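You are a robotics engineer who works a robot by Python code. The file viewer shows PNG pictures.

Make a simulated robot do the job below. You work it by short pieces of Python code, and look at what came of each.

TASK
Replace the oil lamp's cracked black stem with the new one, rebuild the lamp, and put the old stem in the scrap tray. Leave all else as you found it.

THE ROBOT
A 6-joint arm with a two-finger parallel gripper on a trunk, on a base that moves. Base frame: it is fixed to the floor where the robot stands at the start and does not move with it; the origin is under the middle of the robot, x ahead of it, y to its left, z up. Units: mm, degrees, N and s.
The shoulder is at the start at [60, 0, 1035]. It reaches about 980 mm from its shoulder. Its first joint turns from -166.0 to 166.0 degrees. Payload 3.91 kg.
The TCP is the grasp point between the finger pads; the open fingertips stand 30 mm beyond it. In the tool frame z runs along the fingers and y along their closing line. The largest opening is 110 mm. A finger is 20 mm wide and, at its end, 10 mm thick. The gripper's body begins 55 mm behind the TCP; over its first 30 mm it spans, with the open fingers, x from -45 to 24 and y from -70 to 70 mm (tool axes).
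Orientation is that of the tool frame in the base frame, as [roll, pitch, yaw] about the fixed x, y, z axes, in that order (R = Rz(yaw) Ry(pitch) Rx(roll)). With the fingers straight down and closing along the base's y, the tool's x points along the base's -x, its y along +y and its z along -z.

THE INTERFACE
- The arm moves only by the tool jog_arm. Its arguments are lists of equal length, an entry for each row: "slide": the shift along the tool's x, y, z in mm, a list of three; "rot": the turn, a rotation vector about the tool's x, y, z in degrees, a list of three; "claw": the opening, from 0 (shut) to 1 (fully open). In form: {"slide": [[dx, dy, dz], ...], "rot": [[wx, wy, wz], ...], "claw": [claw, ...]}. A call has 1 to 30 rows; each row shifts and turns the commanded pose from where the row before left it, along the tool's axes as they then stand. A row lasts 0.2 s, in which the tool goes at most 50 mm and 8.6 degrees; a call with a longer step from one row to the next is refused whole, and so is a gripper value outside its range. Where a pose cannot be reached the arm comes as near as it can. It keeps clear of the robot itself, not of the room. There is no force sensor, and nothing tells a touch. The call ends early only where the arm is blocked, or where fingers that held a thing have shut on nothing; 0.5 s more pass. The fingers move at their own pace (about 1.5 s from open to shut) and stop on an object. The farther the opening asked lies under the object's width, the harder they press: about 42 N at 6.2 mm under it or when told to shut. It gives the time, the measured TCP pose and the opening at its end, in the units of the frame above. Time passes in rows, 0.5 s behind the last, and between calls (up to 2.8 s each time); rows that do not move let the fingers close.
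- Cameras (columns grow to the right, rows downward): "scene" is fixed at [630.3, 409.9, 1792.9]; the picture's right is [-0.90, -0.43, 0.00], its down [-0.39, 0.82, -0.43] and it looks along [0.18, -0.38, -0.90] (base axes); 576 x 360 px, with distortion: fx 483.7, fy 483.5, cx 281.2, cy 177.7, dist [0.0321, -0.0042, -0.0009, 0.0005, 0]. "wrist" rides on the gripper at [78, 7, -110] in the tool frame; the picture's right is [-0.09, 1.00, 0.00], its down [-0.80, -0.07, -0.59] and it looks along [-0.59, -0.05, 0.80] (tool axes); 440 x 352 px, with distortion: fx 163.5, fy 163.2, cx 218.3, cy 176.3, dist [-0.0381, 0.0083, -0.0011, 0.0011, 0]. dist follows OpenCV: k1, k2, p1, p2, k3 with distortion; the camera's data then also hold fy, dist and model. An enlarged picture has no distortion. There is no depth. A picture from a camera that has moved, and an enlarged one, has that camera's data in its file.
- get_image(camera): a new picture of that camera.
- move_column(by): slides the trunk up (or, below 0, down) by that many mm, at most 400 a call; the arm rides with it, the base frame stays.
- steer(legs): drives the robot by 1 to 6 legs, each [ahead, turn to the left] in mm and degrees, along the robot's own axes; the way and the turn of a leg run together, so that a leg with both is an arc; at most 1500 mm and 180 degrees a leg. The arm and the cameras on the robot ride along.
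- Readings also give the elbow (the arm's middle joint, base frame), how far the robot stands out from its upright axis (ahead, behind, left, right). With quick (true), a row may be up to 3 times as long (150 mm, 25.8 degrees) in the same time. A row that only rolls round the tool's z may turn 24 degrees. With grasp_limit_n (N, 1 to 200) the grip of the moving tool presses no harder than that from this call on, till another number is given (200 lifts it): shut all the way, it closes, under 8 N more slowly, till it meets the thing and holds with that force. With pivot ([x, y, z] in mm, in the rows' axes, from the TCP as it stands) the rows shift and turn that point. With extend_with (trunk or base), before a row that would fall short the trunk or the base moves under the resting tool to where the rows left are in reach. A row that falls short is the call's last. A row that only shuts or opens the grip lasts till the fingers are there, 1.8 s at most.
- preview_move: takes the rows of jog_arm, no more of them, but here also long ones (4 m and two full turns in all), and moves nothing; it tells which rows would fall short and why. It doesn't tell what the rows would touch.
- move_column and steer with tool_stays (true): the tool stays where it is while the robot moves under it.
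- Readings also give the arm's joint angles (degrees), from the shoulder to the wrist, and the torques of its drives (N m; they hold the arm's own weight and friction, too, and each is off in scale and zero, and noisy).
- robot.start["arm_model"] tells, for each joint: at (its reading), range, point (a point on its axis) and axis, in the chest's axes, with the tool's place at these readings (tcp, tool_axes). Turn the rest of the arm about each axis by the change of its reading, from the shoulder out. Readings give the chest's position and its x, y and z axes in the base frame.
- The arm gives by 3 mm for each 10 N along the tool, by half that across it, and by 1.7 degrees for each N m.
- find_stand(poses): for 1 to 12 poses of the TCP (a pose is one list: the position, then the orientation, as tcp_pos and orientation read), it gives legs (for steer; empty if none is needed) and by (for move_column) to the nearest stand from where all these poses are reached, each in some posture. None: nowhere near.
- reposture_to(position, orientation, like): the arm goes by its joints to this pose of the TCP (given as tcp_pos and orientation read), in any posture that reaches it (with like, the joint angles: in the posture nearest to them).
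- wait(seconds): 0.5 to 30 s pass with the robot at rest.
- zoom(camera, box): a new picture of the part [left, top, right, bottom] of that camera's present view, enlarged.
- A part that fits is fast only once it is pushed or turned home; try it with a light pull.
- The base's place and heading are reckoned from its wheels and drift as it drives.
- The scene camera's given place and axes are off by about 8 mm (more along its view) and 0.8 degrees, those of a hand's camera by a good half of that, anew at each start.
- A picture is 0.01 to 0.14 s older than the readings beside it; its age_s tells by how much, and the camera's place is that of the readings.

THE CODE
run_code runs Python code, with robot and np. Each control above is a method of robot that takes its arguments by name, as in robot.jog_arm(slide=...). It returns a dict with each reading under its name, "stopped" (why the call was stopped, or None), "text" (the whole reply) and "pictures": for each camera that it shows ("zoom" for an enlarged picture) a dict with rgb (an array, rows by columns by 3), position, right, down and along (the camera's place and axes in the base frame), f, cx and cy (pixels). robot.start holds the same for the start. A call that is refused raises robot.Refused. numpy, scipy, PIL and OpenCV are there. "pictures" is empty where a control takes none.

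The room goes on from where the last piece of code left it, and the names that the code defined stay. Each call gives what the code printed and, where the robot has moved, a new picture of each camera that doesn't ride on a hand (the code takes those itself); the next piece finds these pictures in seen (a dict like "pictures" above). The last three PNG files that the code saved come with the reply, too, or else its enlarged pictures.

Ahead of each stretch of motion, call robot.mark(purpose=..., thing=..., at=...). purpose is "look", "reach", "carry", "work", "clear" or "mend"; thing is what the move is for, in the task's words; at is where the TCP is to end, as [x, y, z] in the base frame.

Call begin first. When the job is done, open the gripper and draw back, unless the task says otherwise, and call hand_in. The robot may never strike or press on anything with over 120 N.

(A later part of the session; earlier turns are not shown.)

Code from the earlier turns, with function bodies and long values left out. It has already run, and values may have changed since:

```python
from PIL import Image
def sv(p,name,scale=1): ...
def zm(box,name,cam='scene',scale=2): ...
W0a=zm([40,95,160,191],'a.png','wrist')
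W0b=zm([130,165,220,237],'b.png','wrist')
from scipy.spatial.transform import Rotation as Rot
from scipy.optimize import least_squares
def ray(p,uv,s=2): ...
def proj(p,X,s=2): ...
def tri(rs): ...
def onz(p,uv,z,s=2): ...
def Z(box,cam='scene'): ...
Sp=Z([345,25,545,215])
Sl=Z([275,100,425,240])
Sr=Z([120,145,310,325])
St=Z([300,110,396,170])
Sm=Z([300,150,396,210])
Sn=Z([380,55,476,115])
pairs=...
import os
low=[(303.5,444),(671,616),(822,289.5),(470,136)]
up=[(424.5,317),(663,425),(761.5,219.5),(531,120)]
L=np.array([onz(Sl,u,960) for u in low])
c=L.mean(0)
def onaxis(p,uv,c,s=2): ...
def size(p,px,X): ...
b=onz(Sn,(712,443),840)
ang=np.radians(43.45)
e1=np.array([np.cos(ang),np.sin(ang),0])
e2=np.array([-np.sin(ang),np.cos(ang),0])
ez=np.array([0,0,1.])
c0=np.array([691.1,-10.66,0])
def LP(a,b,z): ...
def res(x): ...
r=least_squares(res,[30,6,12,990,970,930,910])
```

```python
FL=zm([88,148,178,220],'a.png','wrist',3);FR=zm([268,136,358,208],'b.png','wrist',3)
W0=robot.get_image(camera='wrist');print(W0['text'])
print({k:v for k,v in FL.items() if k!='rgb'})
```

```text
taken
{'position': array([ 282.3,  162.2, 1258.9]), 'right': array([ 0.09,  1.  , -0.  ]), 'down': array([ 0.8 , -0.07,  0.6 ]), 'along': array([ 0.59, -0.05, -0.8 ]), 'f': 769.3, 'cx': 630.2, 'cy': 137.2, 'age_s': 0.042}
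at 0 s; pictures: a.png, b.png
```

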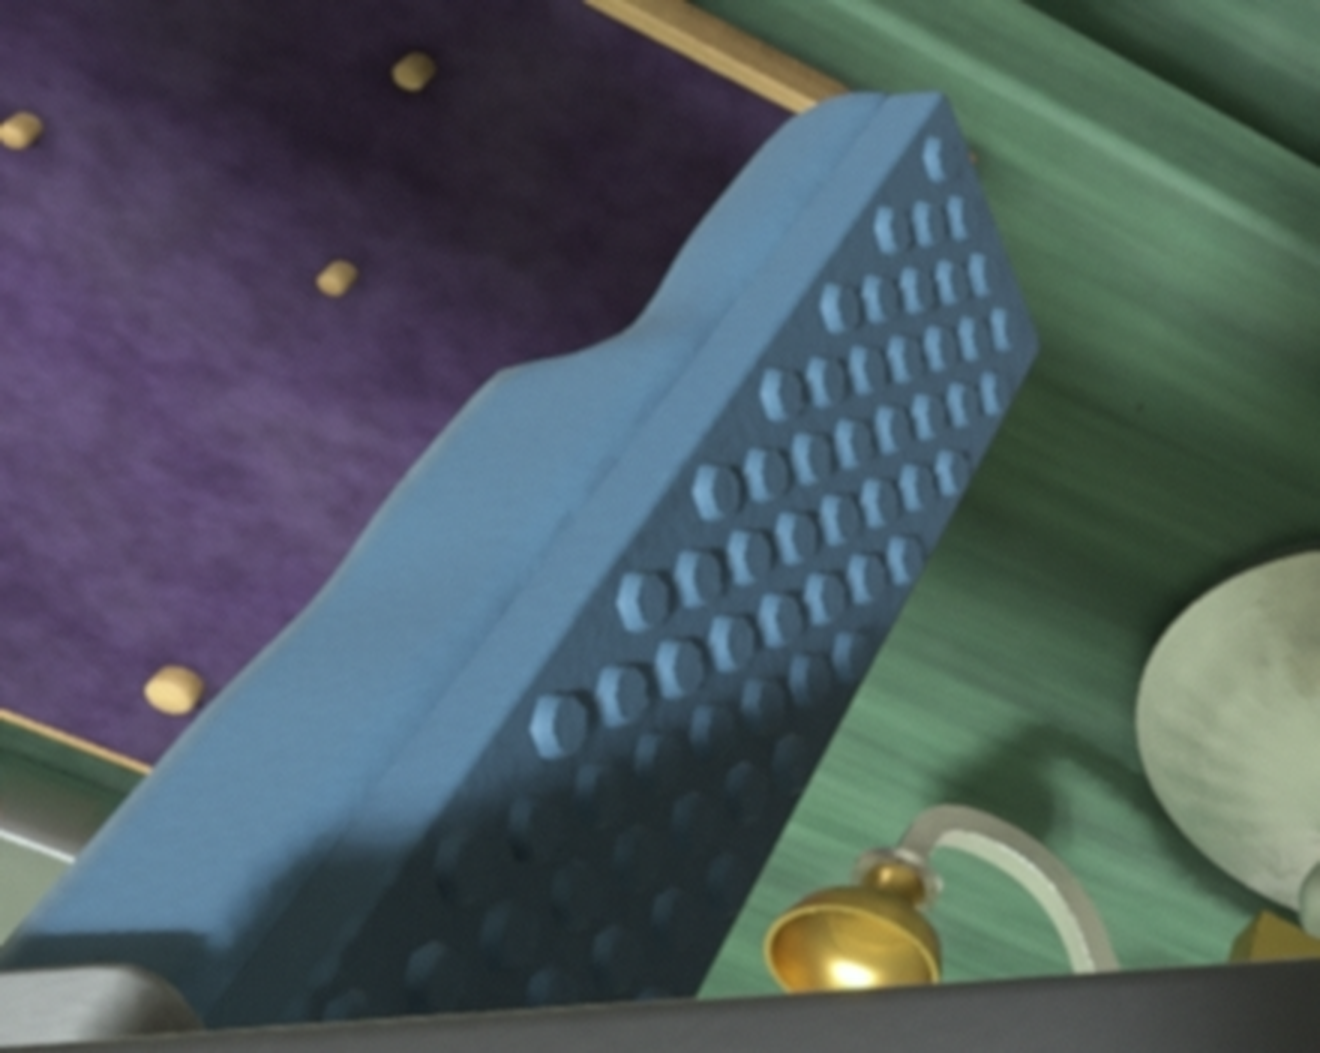

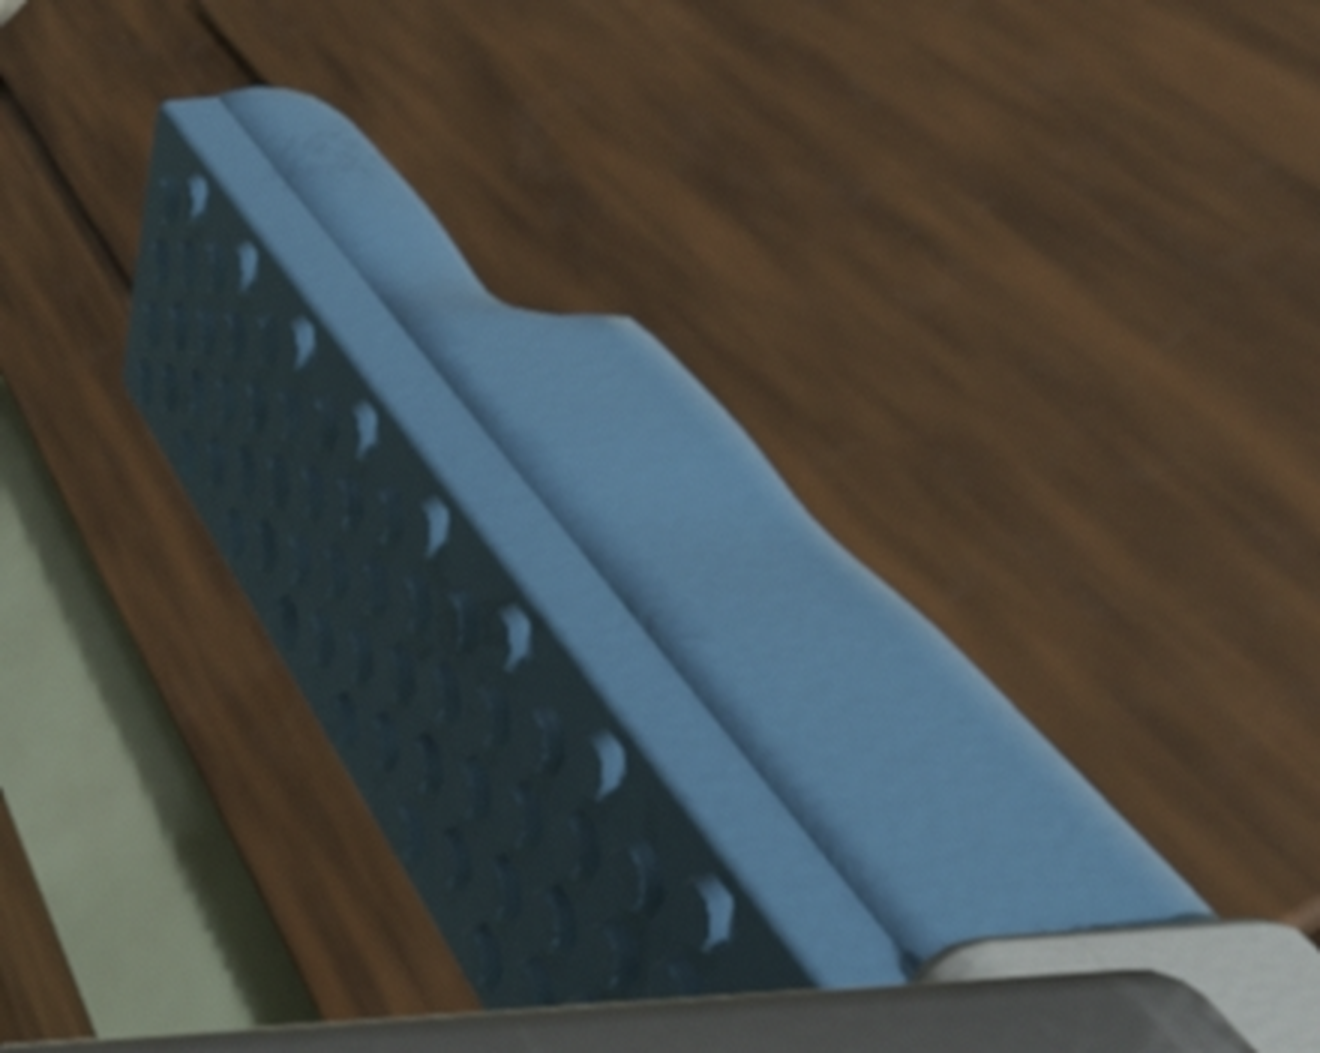

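```python
print({k:v for k,v in W0.items() if k!='pictures'})
np.set_printoptions(precision=4)
print({k:v for k,v in W0['pictures']['wrist'].items() if k!='rgb'})
print(robot.start['pictures'].keys())
np.set_printoptions(precision=2)
def pose(r): return np.array(r['tcp_pos'],float),Rot.from_euler('xyz',r['orientation'],degrees=True).as_matrix()
p0,R0=pose(robot.start);print(p0,robot.start['orientation'])
print(R0.T@(FL['position']-p0))
for p,uv,y in [(FL,(943,94),-55),(FL,(1040,345),-55),(FR,(163,103),55),(FR,(126,385),55),(FL,(430,832),-55),(FL,(697,997),-55),(FR,(820,988),55),(FR,(484,1008),55)]:
    o,d=ray(p,uv,3);o=R0.T@(o-p0);d=R0.T@d
    print(o+d*(y-o[1])/d[1])
print(robot.preview_move(slide=[[0,0,0]],rot=[[0,0,0]],claw=[1]))
```

```text
{'stopped': None, 'text': 'taken', 'taken': ''}
{'position': array([ 282.3,  162.2, 1258.9]), 'right': array([ 0.0873,  0.9962, -0.001 ]), 'down': array([ 0.8006, -0.0696,  0.5951]), 'along': array([ 0.5928, -0.0528, -0.8036]), 'f': 163.5, 'cx': 218.3, 'cy': 176.3, 'fy': 163.2, 'dist': array([-0.0381,  0.0083, -0.0011,  0.0011,  0.    ]), 'model': 'radial', 'age_s': 0.042}
dict_keys(['scene', 'wrist'])
[ 359.6  156.  1146.3] [180.0, 0.0, -180.0]
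[  77.3    6.2 -112.6]
[ 16.95 -55.     7.1 ]
[ -1.28 -55.     7.45]
[10.58 55.   22.54]
[-9.73 55.   21.76]
[ 17.27 -55.   -51.53]
[ -1.05 -55.   -44.47]
[ 12.18  55.   -54.71]
[ -8.38  55.   -36.46]
{'stopped': None, 'text': 'every row is in reach', 'every row is in reach': '', 'pictures': {}}
at 0 s; pictures: scene
```

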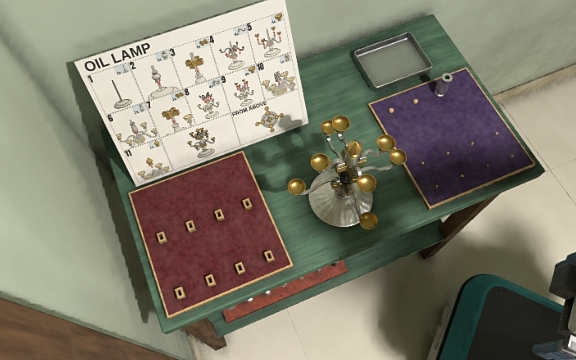

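```python
def Rdown(yaw): return Rot.from_euler('z',yaw,degrees=True).as_matrix()@np.diag([-1.,1,-1])
S={'p':p0.copy(),'R':R0.copy(),'claw':1.0,'r':robot.start}
LOG=[]
def plan(wps,blend=25,vmax=220,acc=400,vend=None):
    P=[S['p']]+[np.array(w,float) for w in wps]
    pts=[P[0]]
    for i in range(1,len(P)-1):
        a,b,c=P[i-1],P[i],P[i+1]
        la,lc=np.linalg.norm(b-a),np.linalg.norm(c-b)
        ra=min(blend,la*(.9 if i==1 else .5));rc=min(blend,lc*(.9 if i==len(P)-2 else .5))
        A=b+(a-b)/la*ra;C=b+(c-b)/lc*rc
        for t in np.linspace(0,1,12): pts.append((1-t)**2*A+2*t*(1-t)*b+t*t*C)
    pts.append(P[-1]);pts=np.array(pts)
    s=np.r_[0,np.cumsum(np.linalg.norm(np.diff(pts,axis=0),axis=1))];Lg=s[-1]
    if Lg<1e-6: return np.array([P[-1]])
    ss=np.linspace(0,Lg,801);sm=(ss[1:]+ss[:-1])/2
    vm=np.array([vmax(x,Lg) for x in sm]) if callable(vmax) else np.full(800,float(vmax))
    v=np.minimum(vm,np.minimum(np.sqrt(2*acc*sm),np.sqrt(2*acc*(Lg-sm))));ds=Lg/800
    for i in range(1,800): v[i]=min(v[i],np.sqrt(v[i-1]**2+2*acc*ds))
    for i in range(798,-1,-1): v[i]=min(v[i],np.sqrt(v[i+1]**2+2*acc*ds))
    T=np.r_[0,np.cumsum(ds/v)];n=max(1,int(np.ceil(T[-1]/.2)))
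    sq=np.interp(np.arange(1,n+1)/n*T[-1],T,ss)
    return np.stack([np.interp(sq,s,pts[:,k]) for k in range(3)],1)
def show(r):
    print('t',r['clock'],'stop',r['stopped'],'tcp',r['tcp_pos'],'cmd',S['p'],'ori',r['orientation'],'open',r['opening'],'\n  tq',r['joint torques'],'chest',r['chest position'])
def go(wps,R=None,op=None,lim=None,preview=False,**kw):
    Q=plan(wps,**kw);n=len(Q);R1=S['R'] if R is None else R
    rv=Rot.from_matrix(S['R'].T@R1).as_rotvec()
    cl=S['claw'] if op is None else op/110
    sl=[];ro=[];p=S['p'];Rc=S['R']
    for q in Q:
        sl.append((Rc.T@(q-p)).tolist());ro.append(np.degrees(rv/n).tolist())
        p=q;Rc=Rc@Rot.from_rotvec(rv/n).as_matrix()
    a=dict(slide=sl,rot=ro,claw=[cl]*n)
    if preview: print(n,robot.preview_move(**a)['text']);return
    if lim is not None:a['grasp_limit_n']=lim
    r=robot.jog_arm(**a)
    S.update(p=p.copy(),R=R1,claw=cl,r=r);LOG.append((p.copy(),R1,r));show(r)
    if r['stopped']: print(r['text']); raise RuntimeError('stopped')
    return r
def grip(op,lim=None):
    a=dict(slide=[[0,0,0]],rot=[[0,0,0]],claw=[op/110])
    if lim is not None:a['grasp_limit_n']=lim
    r=robot.jog_arm(**a);S.update(claw=op/110,r=r);LOG.append((S['p'].copy(),S['R'],r));show(r);return r
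def wz(box,name=None,scale=3):
    z=Z([int(round(b)) for b in box],'wrist');z['r']=S['r'];z['cmd']=(S['p'].copy(),S['R'].copy())
    if name: sv(z,name,scale)
    return z
def wfull(name=None):
    z=robot.get_image(camera='wrist')['pictures']['wrist'];z['r']=S['r']
    if name: sv(z,name,2)
    return z
def wat(X,w=90,name=None,scale=3):
    f=wfull();u=proj(f,X,1);h=w*.8
    l=np.clip(u[0]-w/2,0,440-w);t=np.clip(u[1]-h/2,0,352-h)
    return wz([l,t,l+w,t+h],name,scale)
go([[691,-5,1146],[691,-5,1000]],preview=True)
robot.mark(purpose='reach',thing='finial',at=[590,44,1146])
r=go([[590,44,1146]],R=Rdown(-1.2),op=50)
print(r['text'])
f=wfull('a.png');p,R=pose(r);print(R.T@(f['position']-p),R.T@f['along'])
W1=wat([691,-5,1000],130,'b.png')
```

```text
15 every row is in reach
t 2.4 stop None tcp [589.8, 43.4, 1147.1] cmd [ 590.   44. 1146.] ori [180.0, 0.0, 179.0] open 50.3 
  tq [0.51, -21.69, 0.84, -10.41, 0.06, -0.01, 0.04] chest [-0.4, -0.9, 1035.0]
clock: 2.4
tcp_pos: [589.8, 43.4, 1147.1]
orientation: [180.0, 0.0, 179.0]
opening: 50.3
joint angles: [-4.7, 18.6, 0.0, 85.1, 0.0, 76.3, 5.7]
joint torques: [0.51, -21.69, 0.84, -10.41, 0.06, -0.01, 0.04]
elbow: [222.7, 12.1, 1400.7]
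joints allow a turn about the tool's z of: [160.0, -170.0]
trunk travel left (down, up): [-460.0, 150.0]
robot x, y, heading: [1.2, -1.6, -0.1]
stands out: [635.0, 260.0, 263.0, 263.0]
chest position: [-0.4, -0.9, 1035.0]
chest axes: [[1.0, 0.0, 0.0], [0.0, 1.0, 0.0], [0.0, 0.0, 1.0]]
[  78.12    6.44 -111.6 ] [-0.59 -0.05  0.8 ]
at 2 s; pictures: scene, a.png, b.png
```

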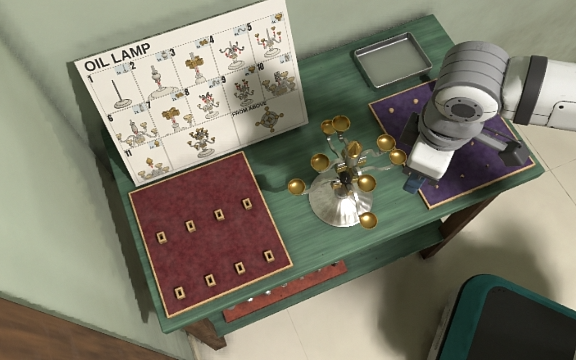

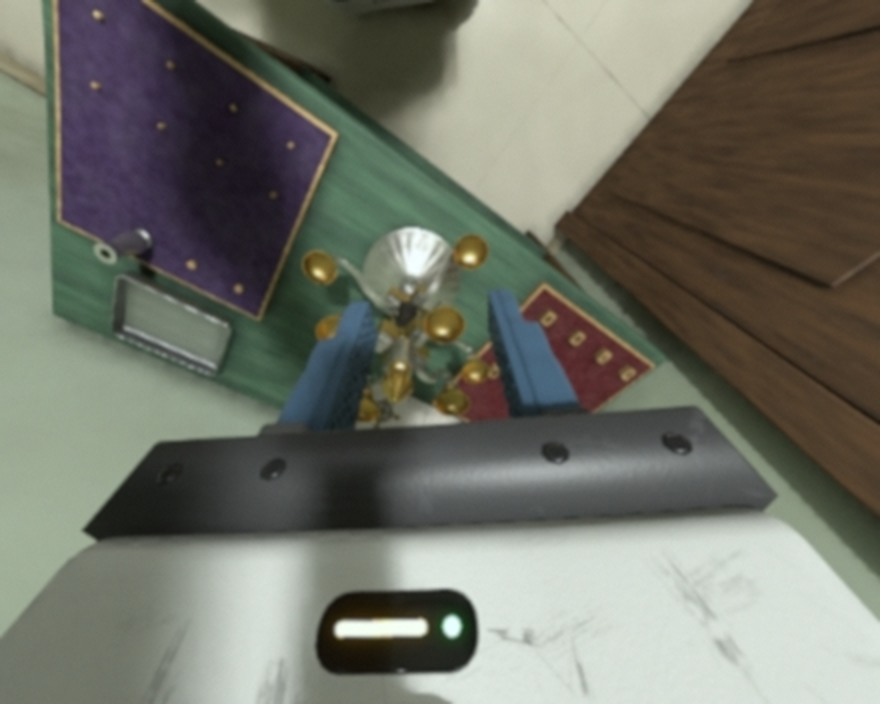

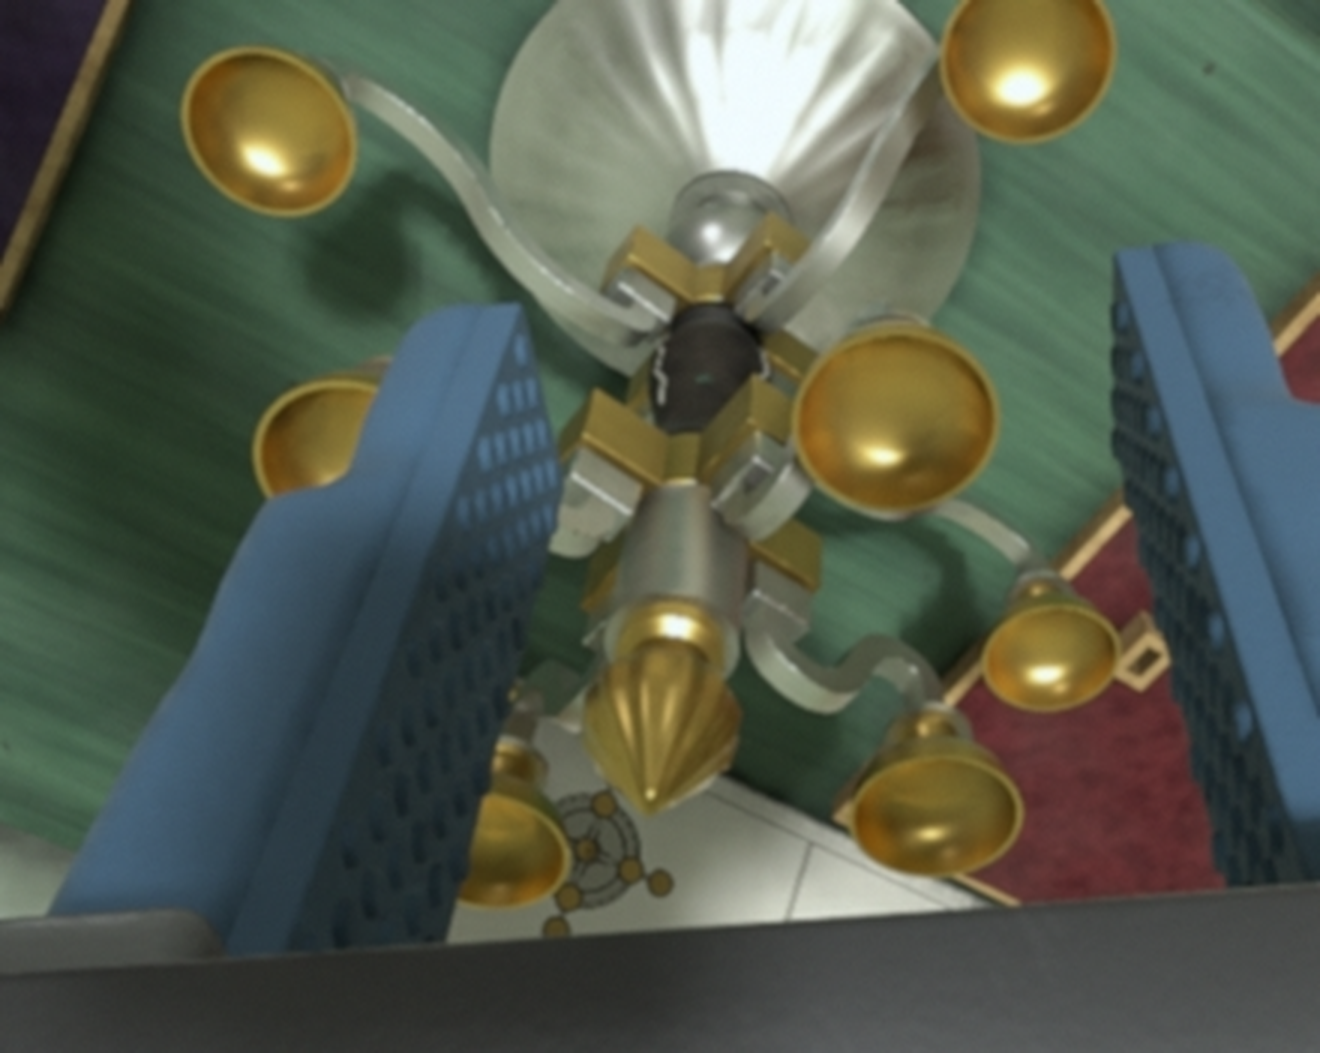

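```python
W1m=wz([20,0,180,128],'a.png');W1n=wz([20,90,145,190],'b.png');Sf=zm([380,150,460,200],'c.png')
```

```text
at 2 s; pictures: a.png, b.png, c.png
```

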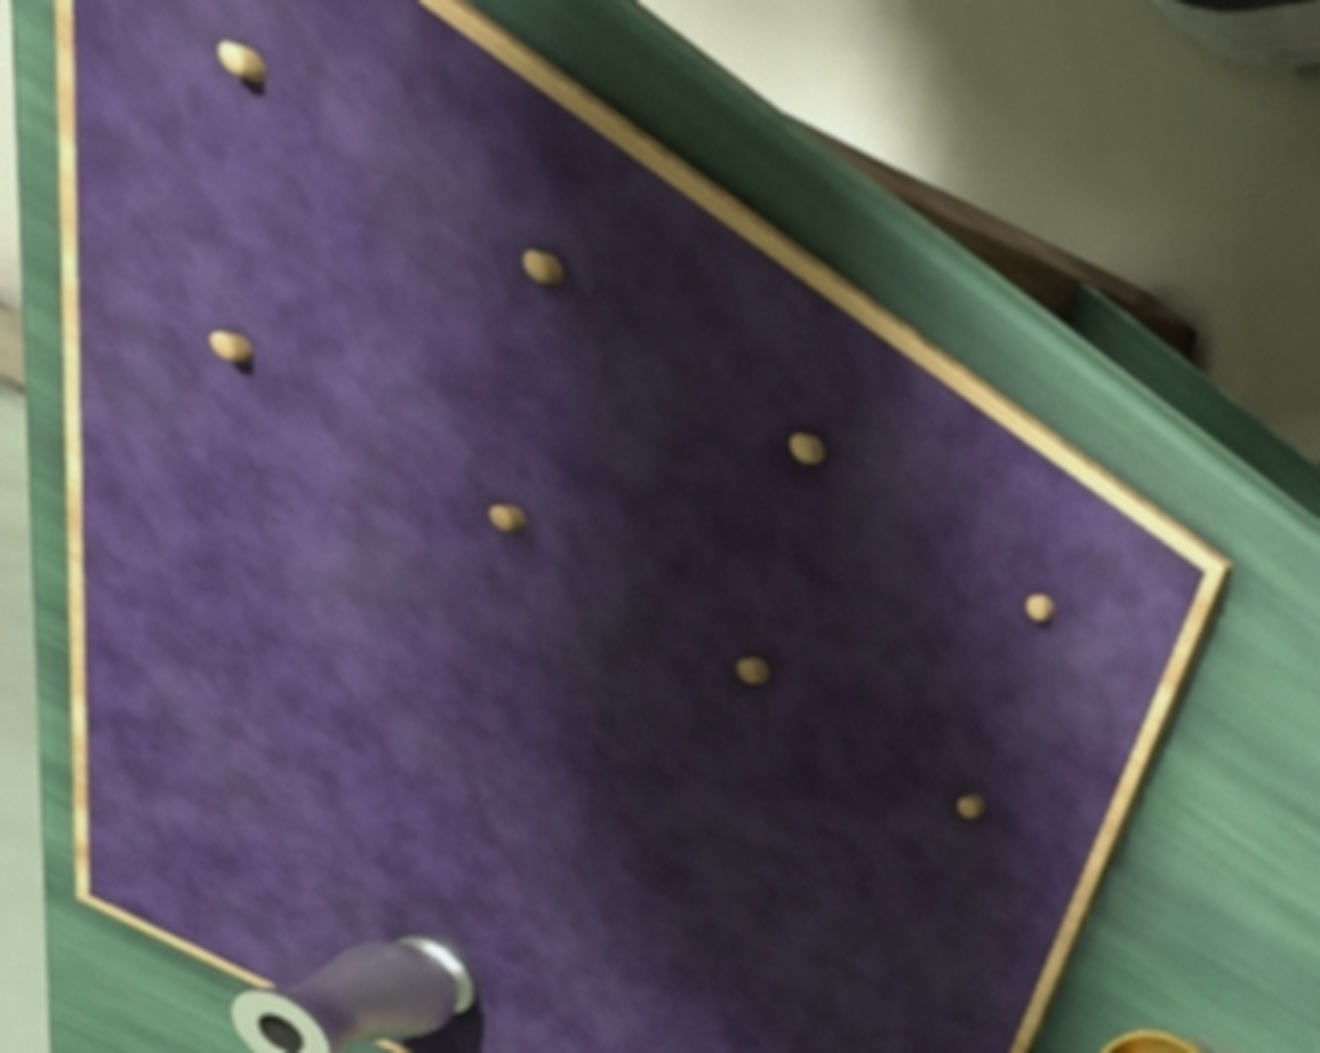

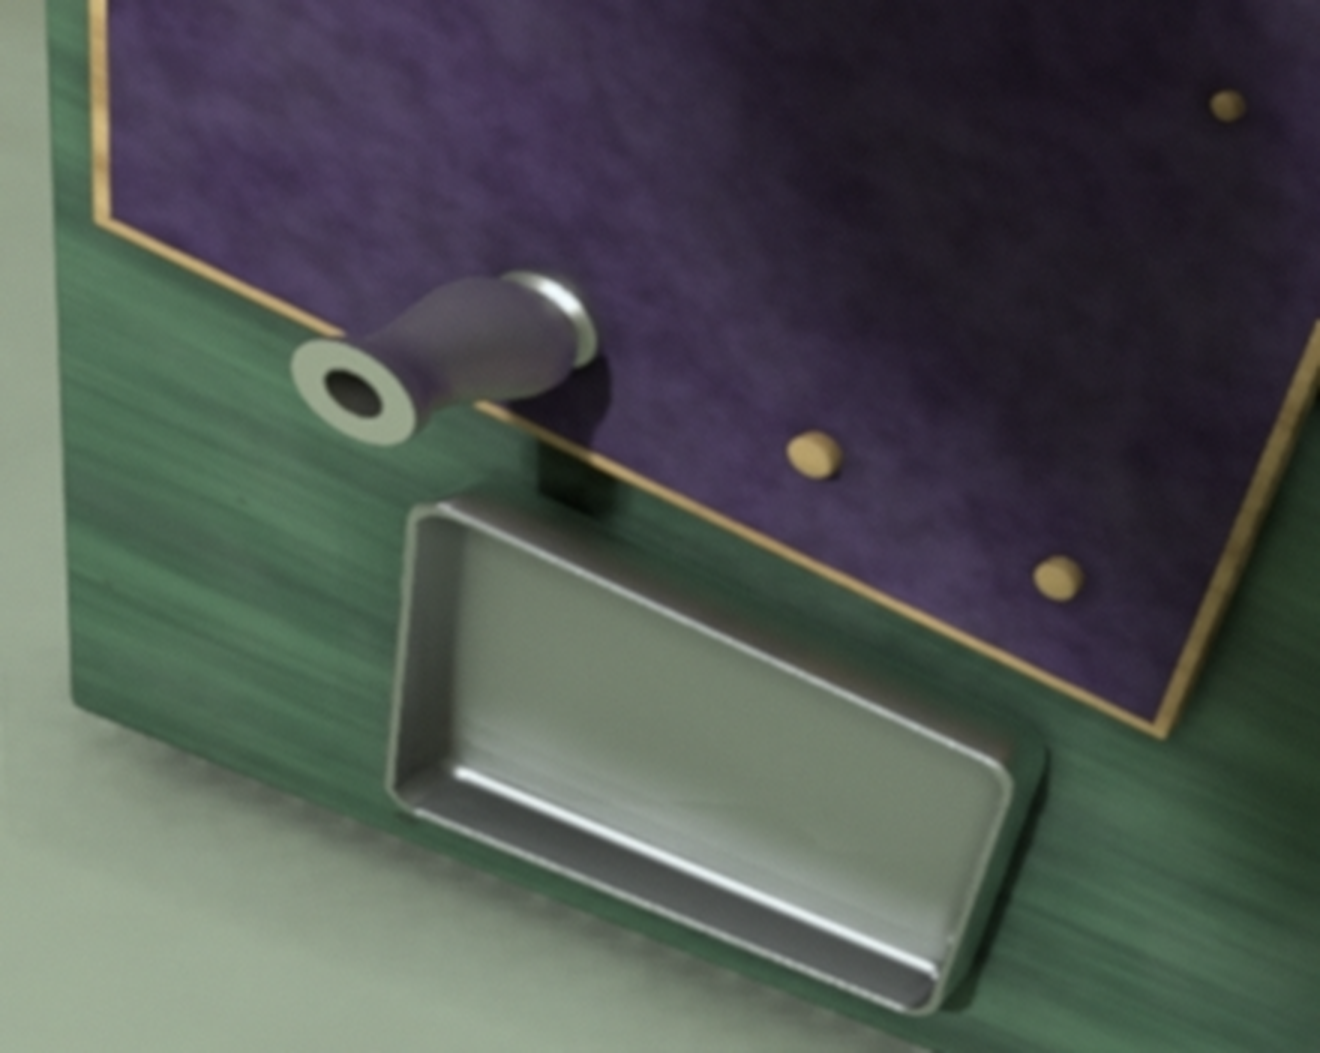

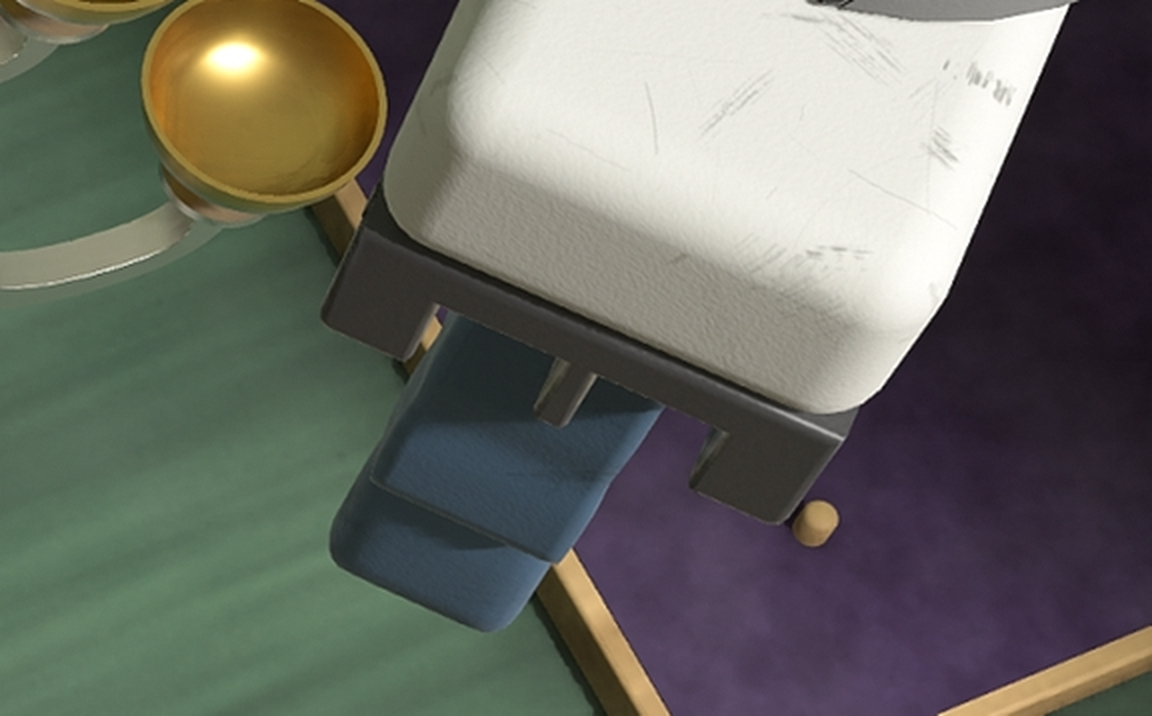

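```python
OBS=[];FIN=[]
def ob(p,s,**k):
    for n,uv in k.items(): OBS.append((p,s,n,np.array(uv,float)))
for p in (W0a,W0b,FL,FR): p['r']=robot.start;p['cmd']=(p0,R0)
ob(Sp,2,n4=(906,493),n3=(813,531),n2=(721,568),n1=(625,607.5),f4=(847,409),f3=(757.5,445.5),f2=(665.5,482.5),f1=(572,520),cnr=(993,523),cfr=(734,160),cfl=(366,297),cupL=(480,495))
ob(Sn,2,P2=(430,550),P1=(141.5,659),new=(803,266))
ob(Sl,2,cupN=(671,616),cupR=(303.5,444),cupF=(470,136),uR=(424.5,317),uN=(663,425),uL=(761.5,219.5),uF=(531,120))
ob(St,2,tip=(679,380))
ob(Sm,2,hNr=(636,318),hRn=(445,228),hLn=(795,124),hLnb=(779,174))
ob(W0a,2,n4=(219,251),n3=(399,341),n2=(562,423),f4=(200,372),f3=(370,451),f2=(524,524),cnr=(120,103),cfr=(68,626))
ob(W0b,2,cupL=(158,475),cupN=(663,446))
ob(FL,3,P2=(174,690))
ob(W1m,3,n4=(241,61),n3=(543,267),n2=(807,448),n1=(1039,607),f4=(231,347),f3=(507,518),f2=(752,670),f1=(970,806),cfr=(77,899))
ob(W1n,3,P2=(814,455),P1=(1058,578),new=(353,392),cfl=(1164,739))
ob(W1,3,cupL=(269,131),cupN=(1028,55),cupR=(1051,661),uN=(896,420),uR=(936,814),tip=(650,808),hLn=(583,439),hLnb=(594,389),hNr=(755,424),hRn=(811,589))
FIN+=[(FL,3,1,-1,(943,94),110,'c'),(FL,3,-1,-1,(1040,345),110,'c'),(FR,3,1,1,(163,103),110,'c'),(FR,3,-1,1,(126,385),110,'c'),
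 (FL,3,1,-1,(430,832),110,'e'),(FL,3,-1,-1,(697,997),110,'e'),(FR,3,1,1,(820,988),110,'e'),(FR,3,-1,1,(484,1008),110,'e'),
 (W1,3,1,-1,(518,303),50.2,'c'),(W1,3,1,1,(1116,252),50.2,'c'),(W1,3,1,-1,(287,950),50.2,'e'),(W1,3,1,1,(1290,822),50.2,'e')]
def CM(p): 
    M=np.stack([p['right'],p['down'],p['along']],1);u,_,v=np.linalg.svd(M);return u@v
Rw0=R0.T@CM(FL); tw0=np.array([78,6.6,-111.]); Rs0=CM(Sp); ts0=np.array(Sp['position'])
def rv(x): return Rot.from_rotvec(np.radians(x)).as_matrix()
def nrm(p,uv,s): return np.array([((uv[0]+.5)/s-.5-p['cx'])/p['f'],((uv[1]+.5)/s-.5-p['cy'])/p['f']])
def toolpose(p):
    pr,Rr=pose(p['r']);pc,Rc=p['cmd']
    return (pr+pc)/2, Rc@Rot.from_rotvec(Rot.from_matrix(Rc.T@Rr).as_rotvec()/2).as_matrix()
CAL={}
def bundle(verbose=True,fs=0.005):
    cnt={}
    for p,s,n,uv in OBS: cnt.setdefault(n,set()).add(p['r']['clock'] if 'r' in p else -1)
    names=[n for n in cnt if len(cnt[n])>1];O=[o for o in OBS if o[2] in names]
    views=sorted({o[0]['r']['clock'] for o in O if 'r' in o[0]})
    X0=[tri([ray(p,uv,s) for p,s,m,uv in O if m==n])[0] for n in names]
    TP={o[0]['r']['clock']:toolpose(o[0]) for o in O if 'r' in o[0]}
    NV=len(views);G=20
    vi=np.array([views.index(o[0]['r']['clock']) if 'r' in o[0] else NV for o in O]);xi=np.array([names.index(o[2]) for o in O])
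    mm=np.array([nrm(p,uv,s) for p,s,n,uv in O]);sg=np.array([.6/p['f']+ (0.0001) for p,s,n,uv in O])
    def f(x):
        tw=tw0+x[:3];Rw=Rw0@rv(x[3:6]);ts=ts0+x[6:9];Rs=Rs0@rv(x[9:12]);kw,ks,hw,g=1+x[12],1+x[13],10+x[14],x[15]
        V=x[G:G+6*NV].reshape(-1,6);X=x[G+6*NV:].reshape(-1,3)
        Cs=[];Ms=[]
        for v,d in zip(views,V):
            pt,Rt=TP[v];Rt=Rt@rv(d[3:]);Cs.append(pt+d[:3]+Rt@tw);Ms.append(Rt@Rw)
        Cs=np.array(Cs+[ts]);Ms=np.array(Ms+[Rs]);K=np.r_[[kw]*NV,ks];PP=np.array([x[16:18]]*NV+[x[18:20]])
        q=np.einsum('nij,ni->nj',Ms[vi],X[xi]-Cs[vi])
        out=[((q[:,:2]/q[:,2:]*K[vi,None]+PP[vi]-mm)/sg[:,None]).ravel()]
        for p,s,sx,sy,uv,op,kind in FIN:
            pr=lambda z:(lambda q:q[:2]/q[2]*kw+x[16:18])(Rw.T@(np.array([sx*hw,sy*(op/2+g),z])-tw))
            a=pr(30);m=nrm(p,uv,s)
            if kind=='c': out.append((a-m)/0.0012)
            else:
                d=pr(-30)-a;d/=np.linalg.norm(d);out.append([(d[0]*(m-a)[1]-d[1]*(m-a)[0])/0.0015])
        out+=[x[:3]/5,x[3:6]/.5,x[6:9]/9,x[9:12]/.8,x[12:14]/fs,x[14:15]/.5,x[15:16]/1,x[16:20]/0.003,(V/[.5,.5,.5,.08,.08,.15]).ravel()]
        return np.concatenate(out)
    r=least_squares(f,np.r_[np.zeros(G+6*NV),np.ravel(X0)],loss='soft_l1',f_scale=2,x_scale='jac');x=r.x
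    sd=np.sqrt(np.diag(np.linalg.inv(r.jac.T@r.jac)))
    CAL.update(tw=tw0+x[:3],Rw=Rw0@rv(x[3:6]),ts=ts0+x[6:9],Rs=Rs0@rv(x[9:12]),kw=1+x[12],ks=1+x[13],pw=x[16:18],ps=x[18:20],hw=10+x[14],g=x[15],V=dict(zip(views,x[G:G+6*NV].reshape(-1,6))),X=dict(zip(names,x[G+6*NV:].reshape(-1,3))))
    print('cost',r.cost,len(r.fun)-len(x),'\nwrist',x[:6],sd[:6],'\nscene',x[6:12],'\nk%',x[12:14]*100,'hw,g',x[14:16],'pp',x[16:20]*1000)
    for v in views: print(v,CAL['V'][v])
    if verbose:
        for n,s_ in zip(names,sd[G+6*NV:].reshape(-1,3)): print(n,CAL['X'][n],s_)
    e=r.fun[:2*len(O)].reshape(-1,2)
    print('big',[(o[2],int(v),np.round(k,1).tolist()) for o,v,k in zip(O,vi,e) if np.abs(k).max()>2.2])
    print('fin',r.fun[2*len(O):-(G+6*NV)])
bundle()
```

```text
cost 27.085202189446854 62 
wrist [-5.68  2.59 11.42  0.63 -0.17  0.48] [0.38 0.23 0.73 0.16 0.15 0.07] 
scene [ 3.52  7.27 -1.22 -0.7  -0.54 -0.29] 
k% [ 0.07 -0.02] hw,g [-0.26  1.07] pp [-2.9   1.76  0.36  0.46]
0.0 [ 0.05  0.03 -0.06 -0.02 -0.01  0.04]
2.4 [-0.06 -0.05  0.07  0.02  0.01 -0.05]
n4 [ 396.02 -255.25  816.27] [1.23 2.14 2.71]
n3 [ 437.73 -206.62  816.44] [1.16 1.85 2.65]
n2 [ 479.4  -158.35  816.82] [1.14 1.59 2.62]
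n1 [ 520.88 -111.94  812.76] [1.17 2.58 5.85]
f4 [ 442.83 -295.91  816.03] [1.3  2.45 2.87]
f3 [ 484.4  -247.18  816.39] [1.27 2.15 2.83]
f2 [ 526.08 -198.72  816.92] [1.28 1.87 2.81]
f1 [ 567.93 -151.71  814.5 ] [1.35 2.8  5.38]
cnr [ 342.84 -261.16  811.08] [1.29 2.88 3.42]
cfr [ 560.98 -445.63  815.63] [1.83 3.75 3.45]
cfl [ 736.59 -244.79  812.51] [2.36 2.89 4.26]
cupL [624.1  -74.77 933.45] [1.21 1.07 2.03]
P2 [ 637.94 -297.49  817.55] [1.74 2.45 3.09]
P1 [ 680.51 -249.7   815.83] [1.85 2.59 3.73]
new [ 595.42 -347.73  874.97] [1.61 3.24 3.43]
cupN [626.26  76.   933.61] [1.09 0.69 1.85]
cupR [776.29  73.7  936.  ] [1.81 0.96 2.33]
uR [ 745.51   44.38 1016.54] [1.66 0.83 1.84]
uN [ 655.47   45.6  1016.09] [1.27 0.68 1.87]
tip [ 699.6     0.15 1056.1 ] [1.47 0.8  1.63]
hNr [686.17  16.07 958.44] [1.37 1.14 2.57]
hRn [717.74  23.33 975.22] [1.48 0.89 2.07]
hLn [675.15 -15.73 978.22] [1.33 0.89 2.04]
hLnb [674.98 -16.15 959.47] [1.33 0.91 2.12]
big [('hNr', 2, [-0.2, -2.8]), ('hNr', 1, [2.9, -3.1])]
fin [-0.04 -0.73 -0.4   0.9   0.07  0.29 -0.1  -0.73 -0.54  0.2  -0.79 -0.02  0.76  0.51  0.15 -0.44  0.12  0.53]
at 2 s; pictures: none, as the robot has not moved
```

```python
def cal(p):
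    q=dict(p)
    if 'r' in p:
        pt,Rt=toolpose(p);d=CAL['V'].get(p['r']['clock'],np.zeros(6));Rt=Rt@rv(d[3:]);pt=pt+d[:3]
        C=pt+Rt@CAL['tw'];M=Rt@CAL['Rw'];k=CAL['kw'];pp=CAL['pw'];q['tool']=(pt,Rt)
    else: C,M,k,pp=CAL['ts'],CAL['Rs'],CAL['ks'],CAL['ps']
    q.update(position=C,right=M[:,0],down=M[:,1],along=M[:,2],f=p['f']*k,cx=p['cx']+pp[0]*p['f'],cy=p['cy']+pp[1]*p['f']);return q
pt,Rt=cal(W1)['tool']
for z in (20,30): print(z,[proj(cal(Sf),pt+Rt@np.array([sx*10,34,z])) for sx in (-1,1)])
OBS[:]=[o for o in OBS if o[2]!='hNr']
def wfull(name=None):
    z=robot.get_image(camera='wrist')['pictures']['wrist'];z['r']=S['r'];z['cmd']=(S['p'].copy(),S['R'].copy())
    if name: sv(z,name,2)
    return z
def wat(X,w=90,name=None,scale=3):
    u=proj(cal(wfull()),X,1);h=w*.8
    l=np.clip(u[0]-w/2,0,440-w);t=np.clip(u[1]-h/2,0,352-h)
    return wz([l,t,l+w,t+h],name,scale)
robot.mark(purpose='reach',thing='finial',at=[700.3,0,1105])
go([[700.3,0,1140],[700.3,0,1105]],R=Rdown(-0.8),blend=30)
W2=wat([700,0,1020],200,'a.png');W2c=wat([700,0,1030],90,'b.png');W2m=wz([0,0,150,120],'c.png')
```

```text
20 [array([358.4 , 508.67]), array([539.24, 589.07])]
30 [array([337.15, 546.54]), array([515.62, 626.14])]
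t 4.0 stop None tcp [700.8, -1.0, 1104.8] cmd [ 700.3    0.  1105. ] ori [180.0, 0.0, 179.0] open 50.3 
  tq [0.93, -29.28, 1.08, -10.55, 0.09, 0.0, -0.05] chest [-0.3, -0.9, 1035.0]
at 4 s; pictures: scene, a.png, b.png, c.png
```

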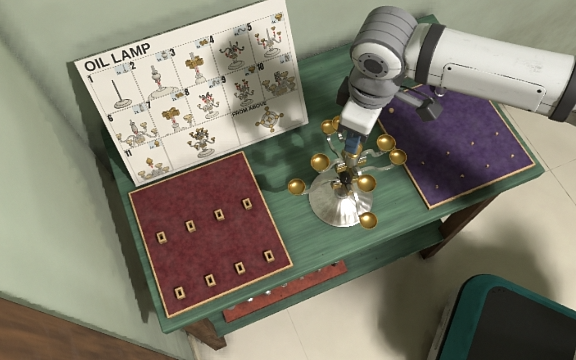

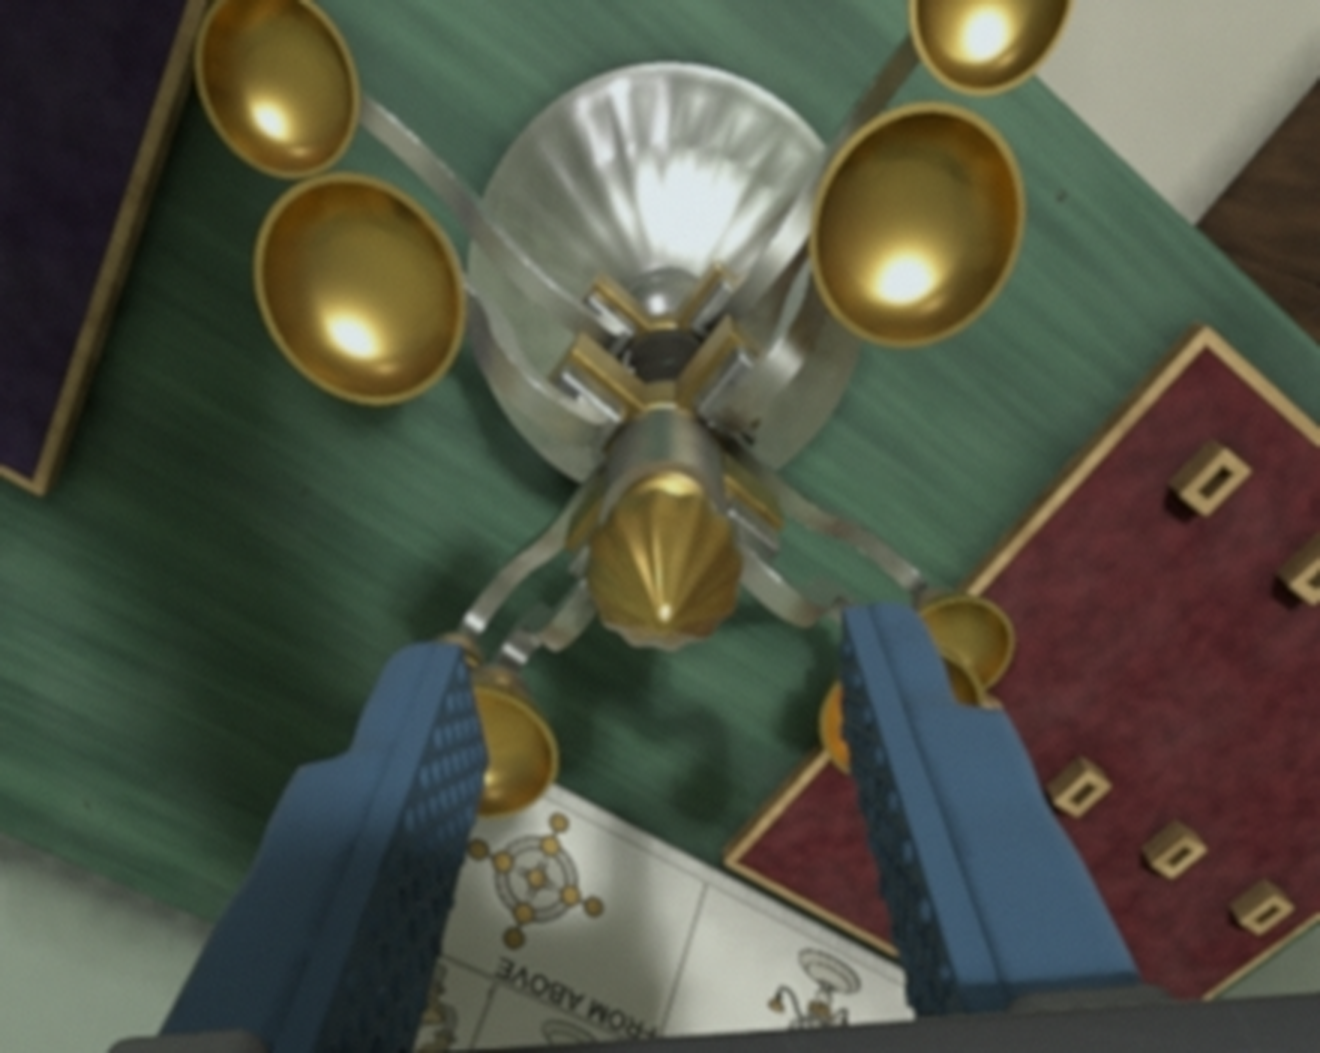

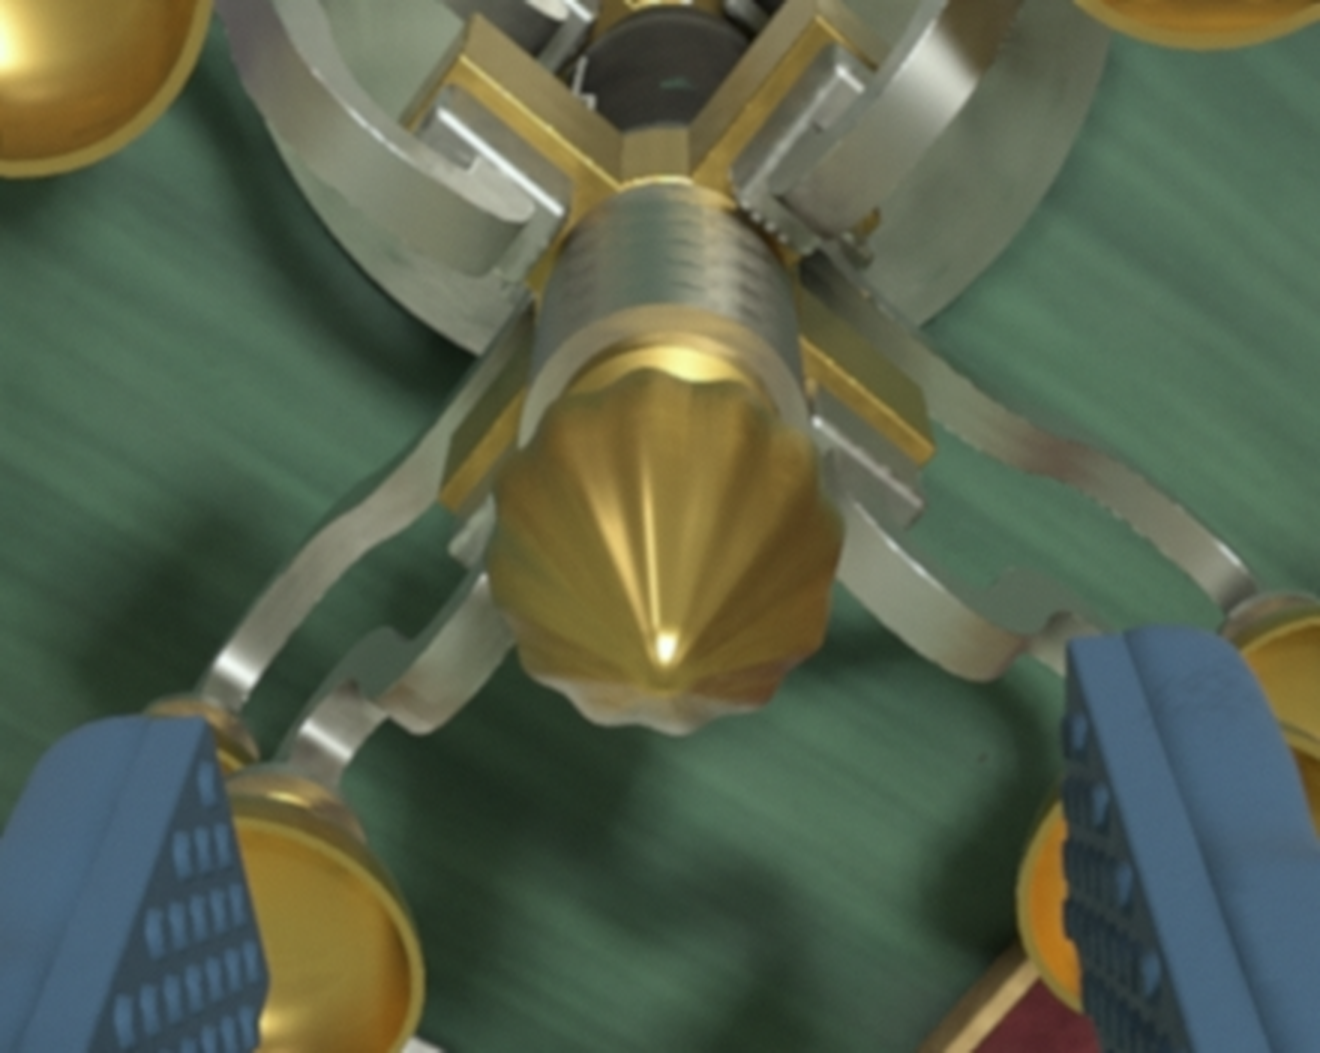

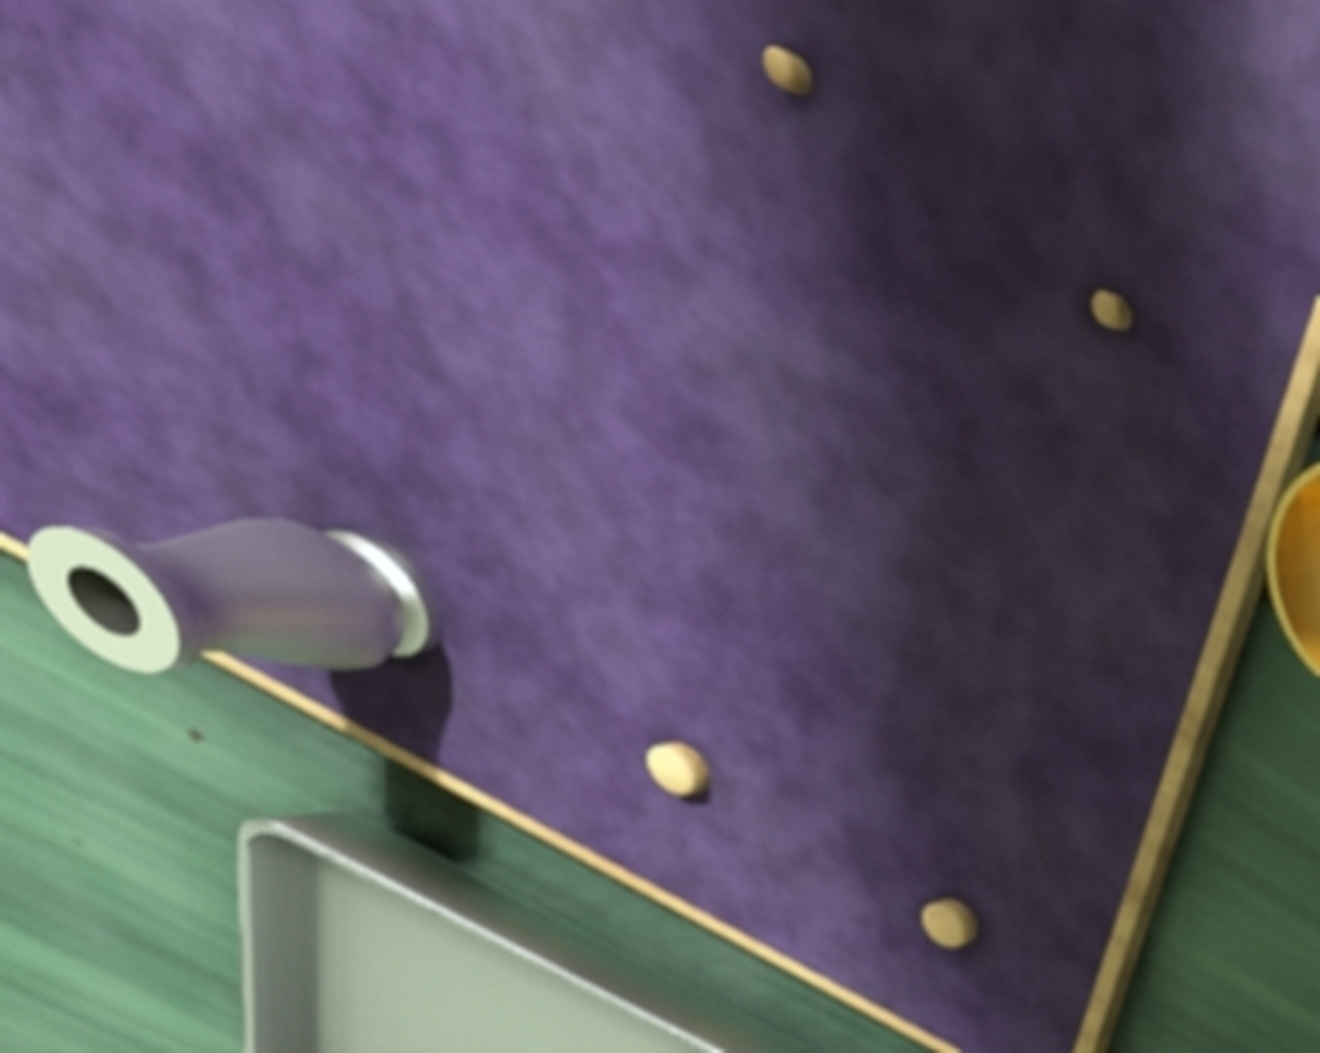

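```python
RAD={k:16.5 for k in 'cupL cupN cupR cupF uL uN uR uF'.split()};RAD['new']=6
def debias(p,s,n,uv):
    # ellipse centre -> projected circle centre
    if n not in RAD: return uv
    q=cal(p);z={'c':934,'u':1016,'n':875}[n[0]];X=onz(q,uv,z,s);u=q['along'].copy();u[2]=0;u*=RAD[n]/np.linalg.norm(u)
    return uv-((proj(q,X+u,s)+proj(q,X-u,s))/2-proj(q,X,s))
ob(W2,3,uL=(360.5,289),uN=(918,225),cupL=(278,80),cfl=(41,497),s1=(1218,481),rc=(724,862),rn=(1205,325),s2=(1084,796),s3=(1180,857),s4=(1269,914))
ob(Sr,2,s1=(788,438),rc=(686,23),rn=(886,478),s2=(702,231),s3=(590,275),s4=(477,319))
ob(W2c,3,tip=(666,668),hLn=(462,54),hLnb=(475,12),hRn=(935,449),hNl=(821,16),hFl=(440,498))
ob(W1,3,hNl=(755,424))
ob(W2m,3,f2=(788,70),f1=(1111,310),P2=(677,769),P1=(949,923),new=(104,600))
OBS[:]=[(p,s,n,debias(p,s,n,uv)) for p,s,n,uv in OBS]
bundle()
Sf2=zm([320,125,390,169],'a.png')
pt,Rt=cal(W2)['tool'];print(pt)
print([proj(cal(Sf2),pt+Rt@np.array([sx*10,34,30])) for sx in (-1,1)])
```

```text
cost 46.36958433524422 93 
wrist [-5.61  2.59 11.06  0.66 -0.26  0.46] [0.36 0.22 0.66 0.14 0.15 0.07] 
scene [ 2.1   7.74 -0.01 -0.73 -0.67 -0.4 ] 
k% [ 0.31 -0.15] hw,g [-0.26  1.08] pp [-4.74  2.19 -0.21  0.54]
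0.0 [ 0.08  0.    0.02 -0.03 -0.01  0.03]
2.4 [-0.2  -0.05 -0.08  0.01 -0.02 -0.13]
4.0 [0.11 0.02 0.06 0.02 0.03 0.1 ]
n4 [ 396.05 -255.66  815.78] [1.13 1.69 2.25]
n3 [ 437.81 -206.84  815.96] [1.04 1.47 2.2 ]
n2 [ 479.49 -158.4   816.36] [0.98 1.28 2.16]
n1 [ 520.97 -111.73  812.67] [0.97 2.38 5.46]
f4 [ 442.96 -296.41  815.39] [1.15 1.94 2.39]
f3 [ 484.57 -247.47  815.76] [1.08 1.71 2.34]
f2 [ 526.5  -199.2   815.49] [0.99 1.25 2.04]
f1 [ 568.08 -151.34  814.46] [0.96 1.4  2.89]
cnr [ 342.79 -261.67  810.55] [1.22 2.49 3.03]
cfr [ 561.55 -446.83  814.43] [1.44 2.98 2.85]
cfl [ 737.54 -245.32  810.97] [1.67 2.35 3.65]
cupL [624.39 -74.45 933.3 ] [0.73 0.71 1.45]
P2 [ 638.63 -298.09  816.29] [1.21 1.76 2.37]
P1 [ 681.19 -249.94  814.58] [1.25 2.04 3.12]
new [ 596.03 -348.55  873.93] [1.15 2.22 2.4 ]
cupN [626.42  76.2  933.37] [0.73 0.54 1.41]
cupR [776.62  74.18 935.26] [1.15 0.74 1.83]
uR [ 745.71   44.73 1016.28] [1.01 0.62 1.4 ]
uN [ 655.78   45.82 1016.06] [0.65 0.46 1.21]
uL [ 654.8   -44.88 1014.94] [0.74 1.03 2.73]
tip [ 699.62    0.53 1055.82] [0.78 0.45 1.14]
hRn [717.23  24.8  975.98] [0.81 0.52 1.35]
hLn [675.01 -15.51 977.58] [0.72 0.52 1.46]
hLnb [675.05 -15.74 959.08] [0.73 0.54 1.48]
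s1 [779.66 193.52 823.82] [1.48 1.31 2.78]
rc [947.23  -2.45 809.27] [2.26 1.32 3.25]
rn [727.36 185.98 808.47] [1.21 1.16 2.58]
s2 [858.66 132.4  896.35] [1.55 1.2  2.68]
s3 [899.49 175.99 887.45] [1.68 1.29 2.38]
s4 [939.85 220.16 881.69] [1.84 1.43 2.31]
hNl [675.39  16.95 978.02] [0.76 0.49 1.71]
big [('hRn', 1, [4.2, -0.8]), ('s1', 2, [-0.4, 3.0]), ('s2', 2, [0.9, -2.8]), ('s2', 3, [-1.0, -3.1])]
fin [ 0.03 -0.74 -0.46  0.9   0.11  0.24 -0.03 -0.67 -0.4   0.19 -0.76 -0.    0.67  0.5   0.08 -0.47  0.07  0.45]
[ 700.66   -0.48 1104.96]
[array([399.11, 393.44]), array([577.63, 472.28])]
at 4 s; pictures: a.png
```

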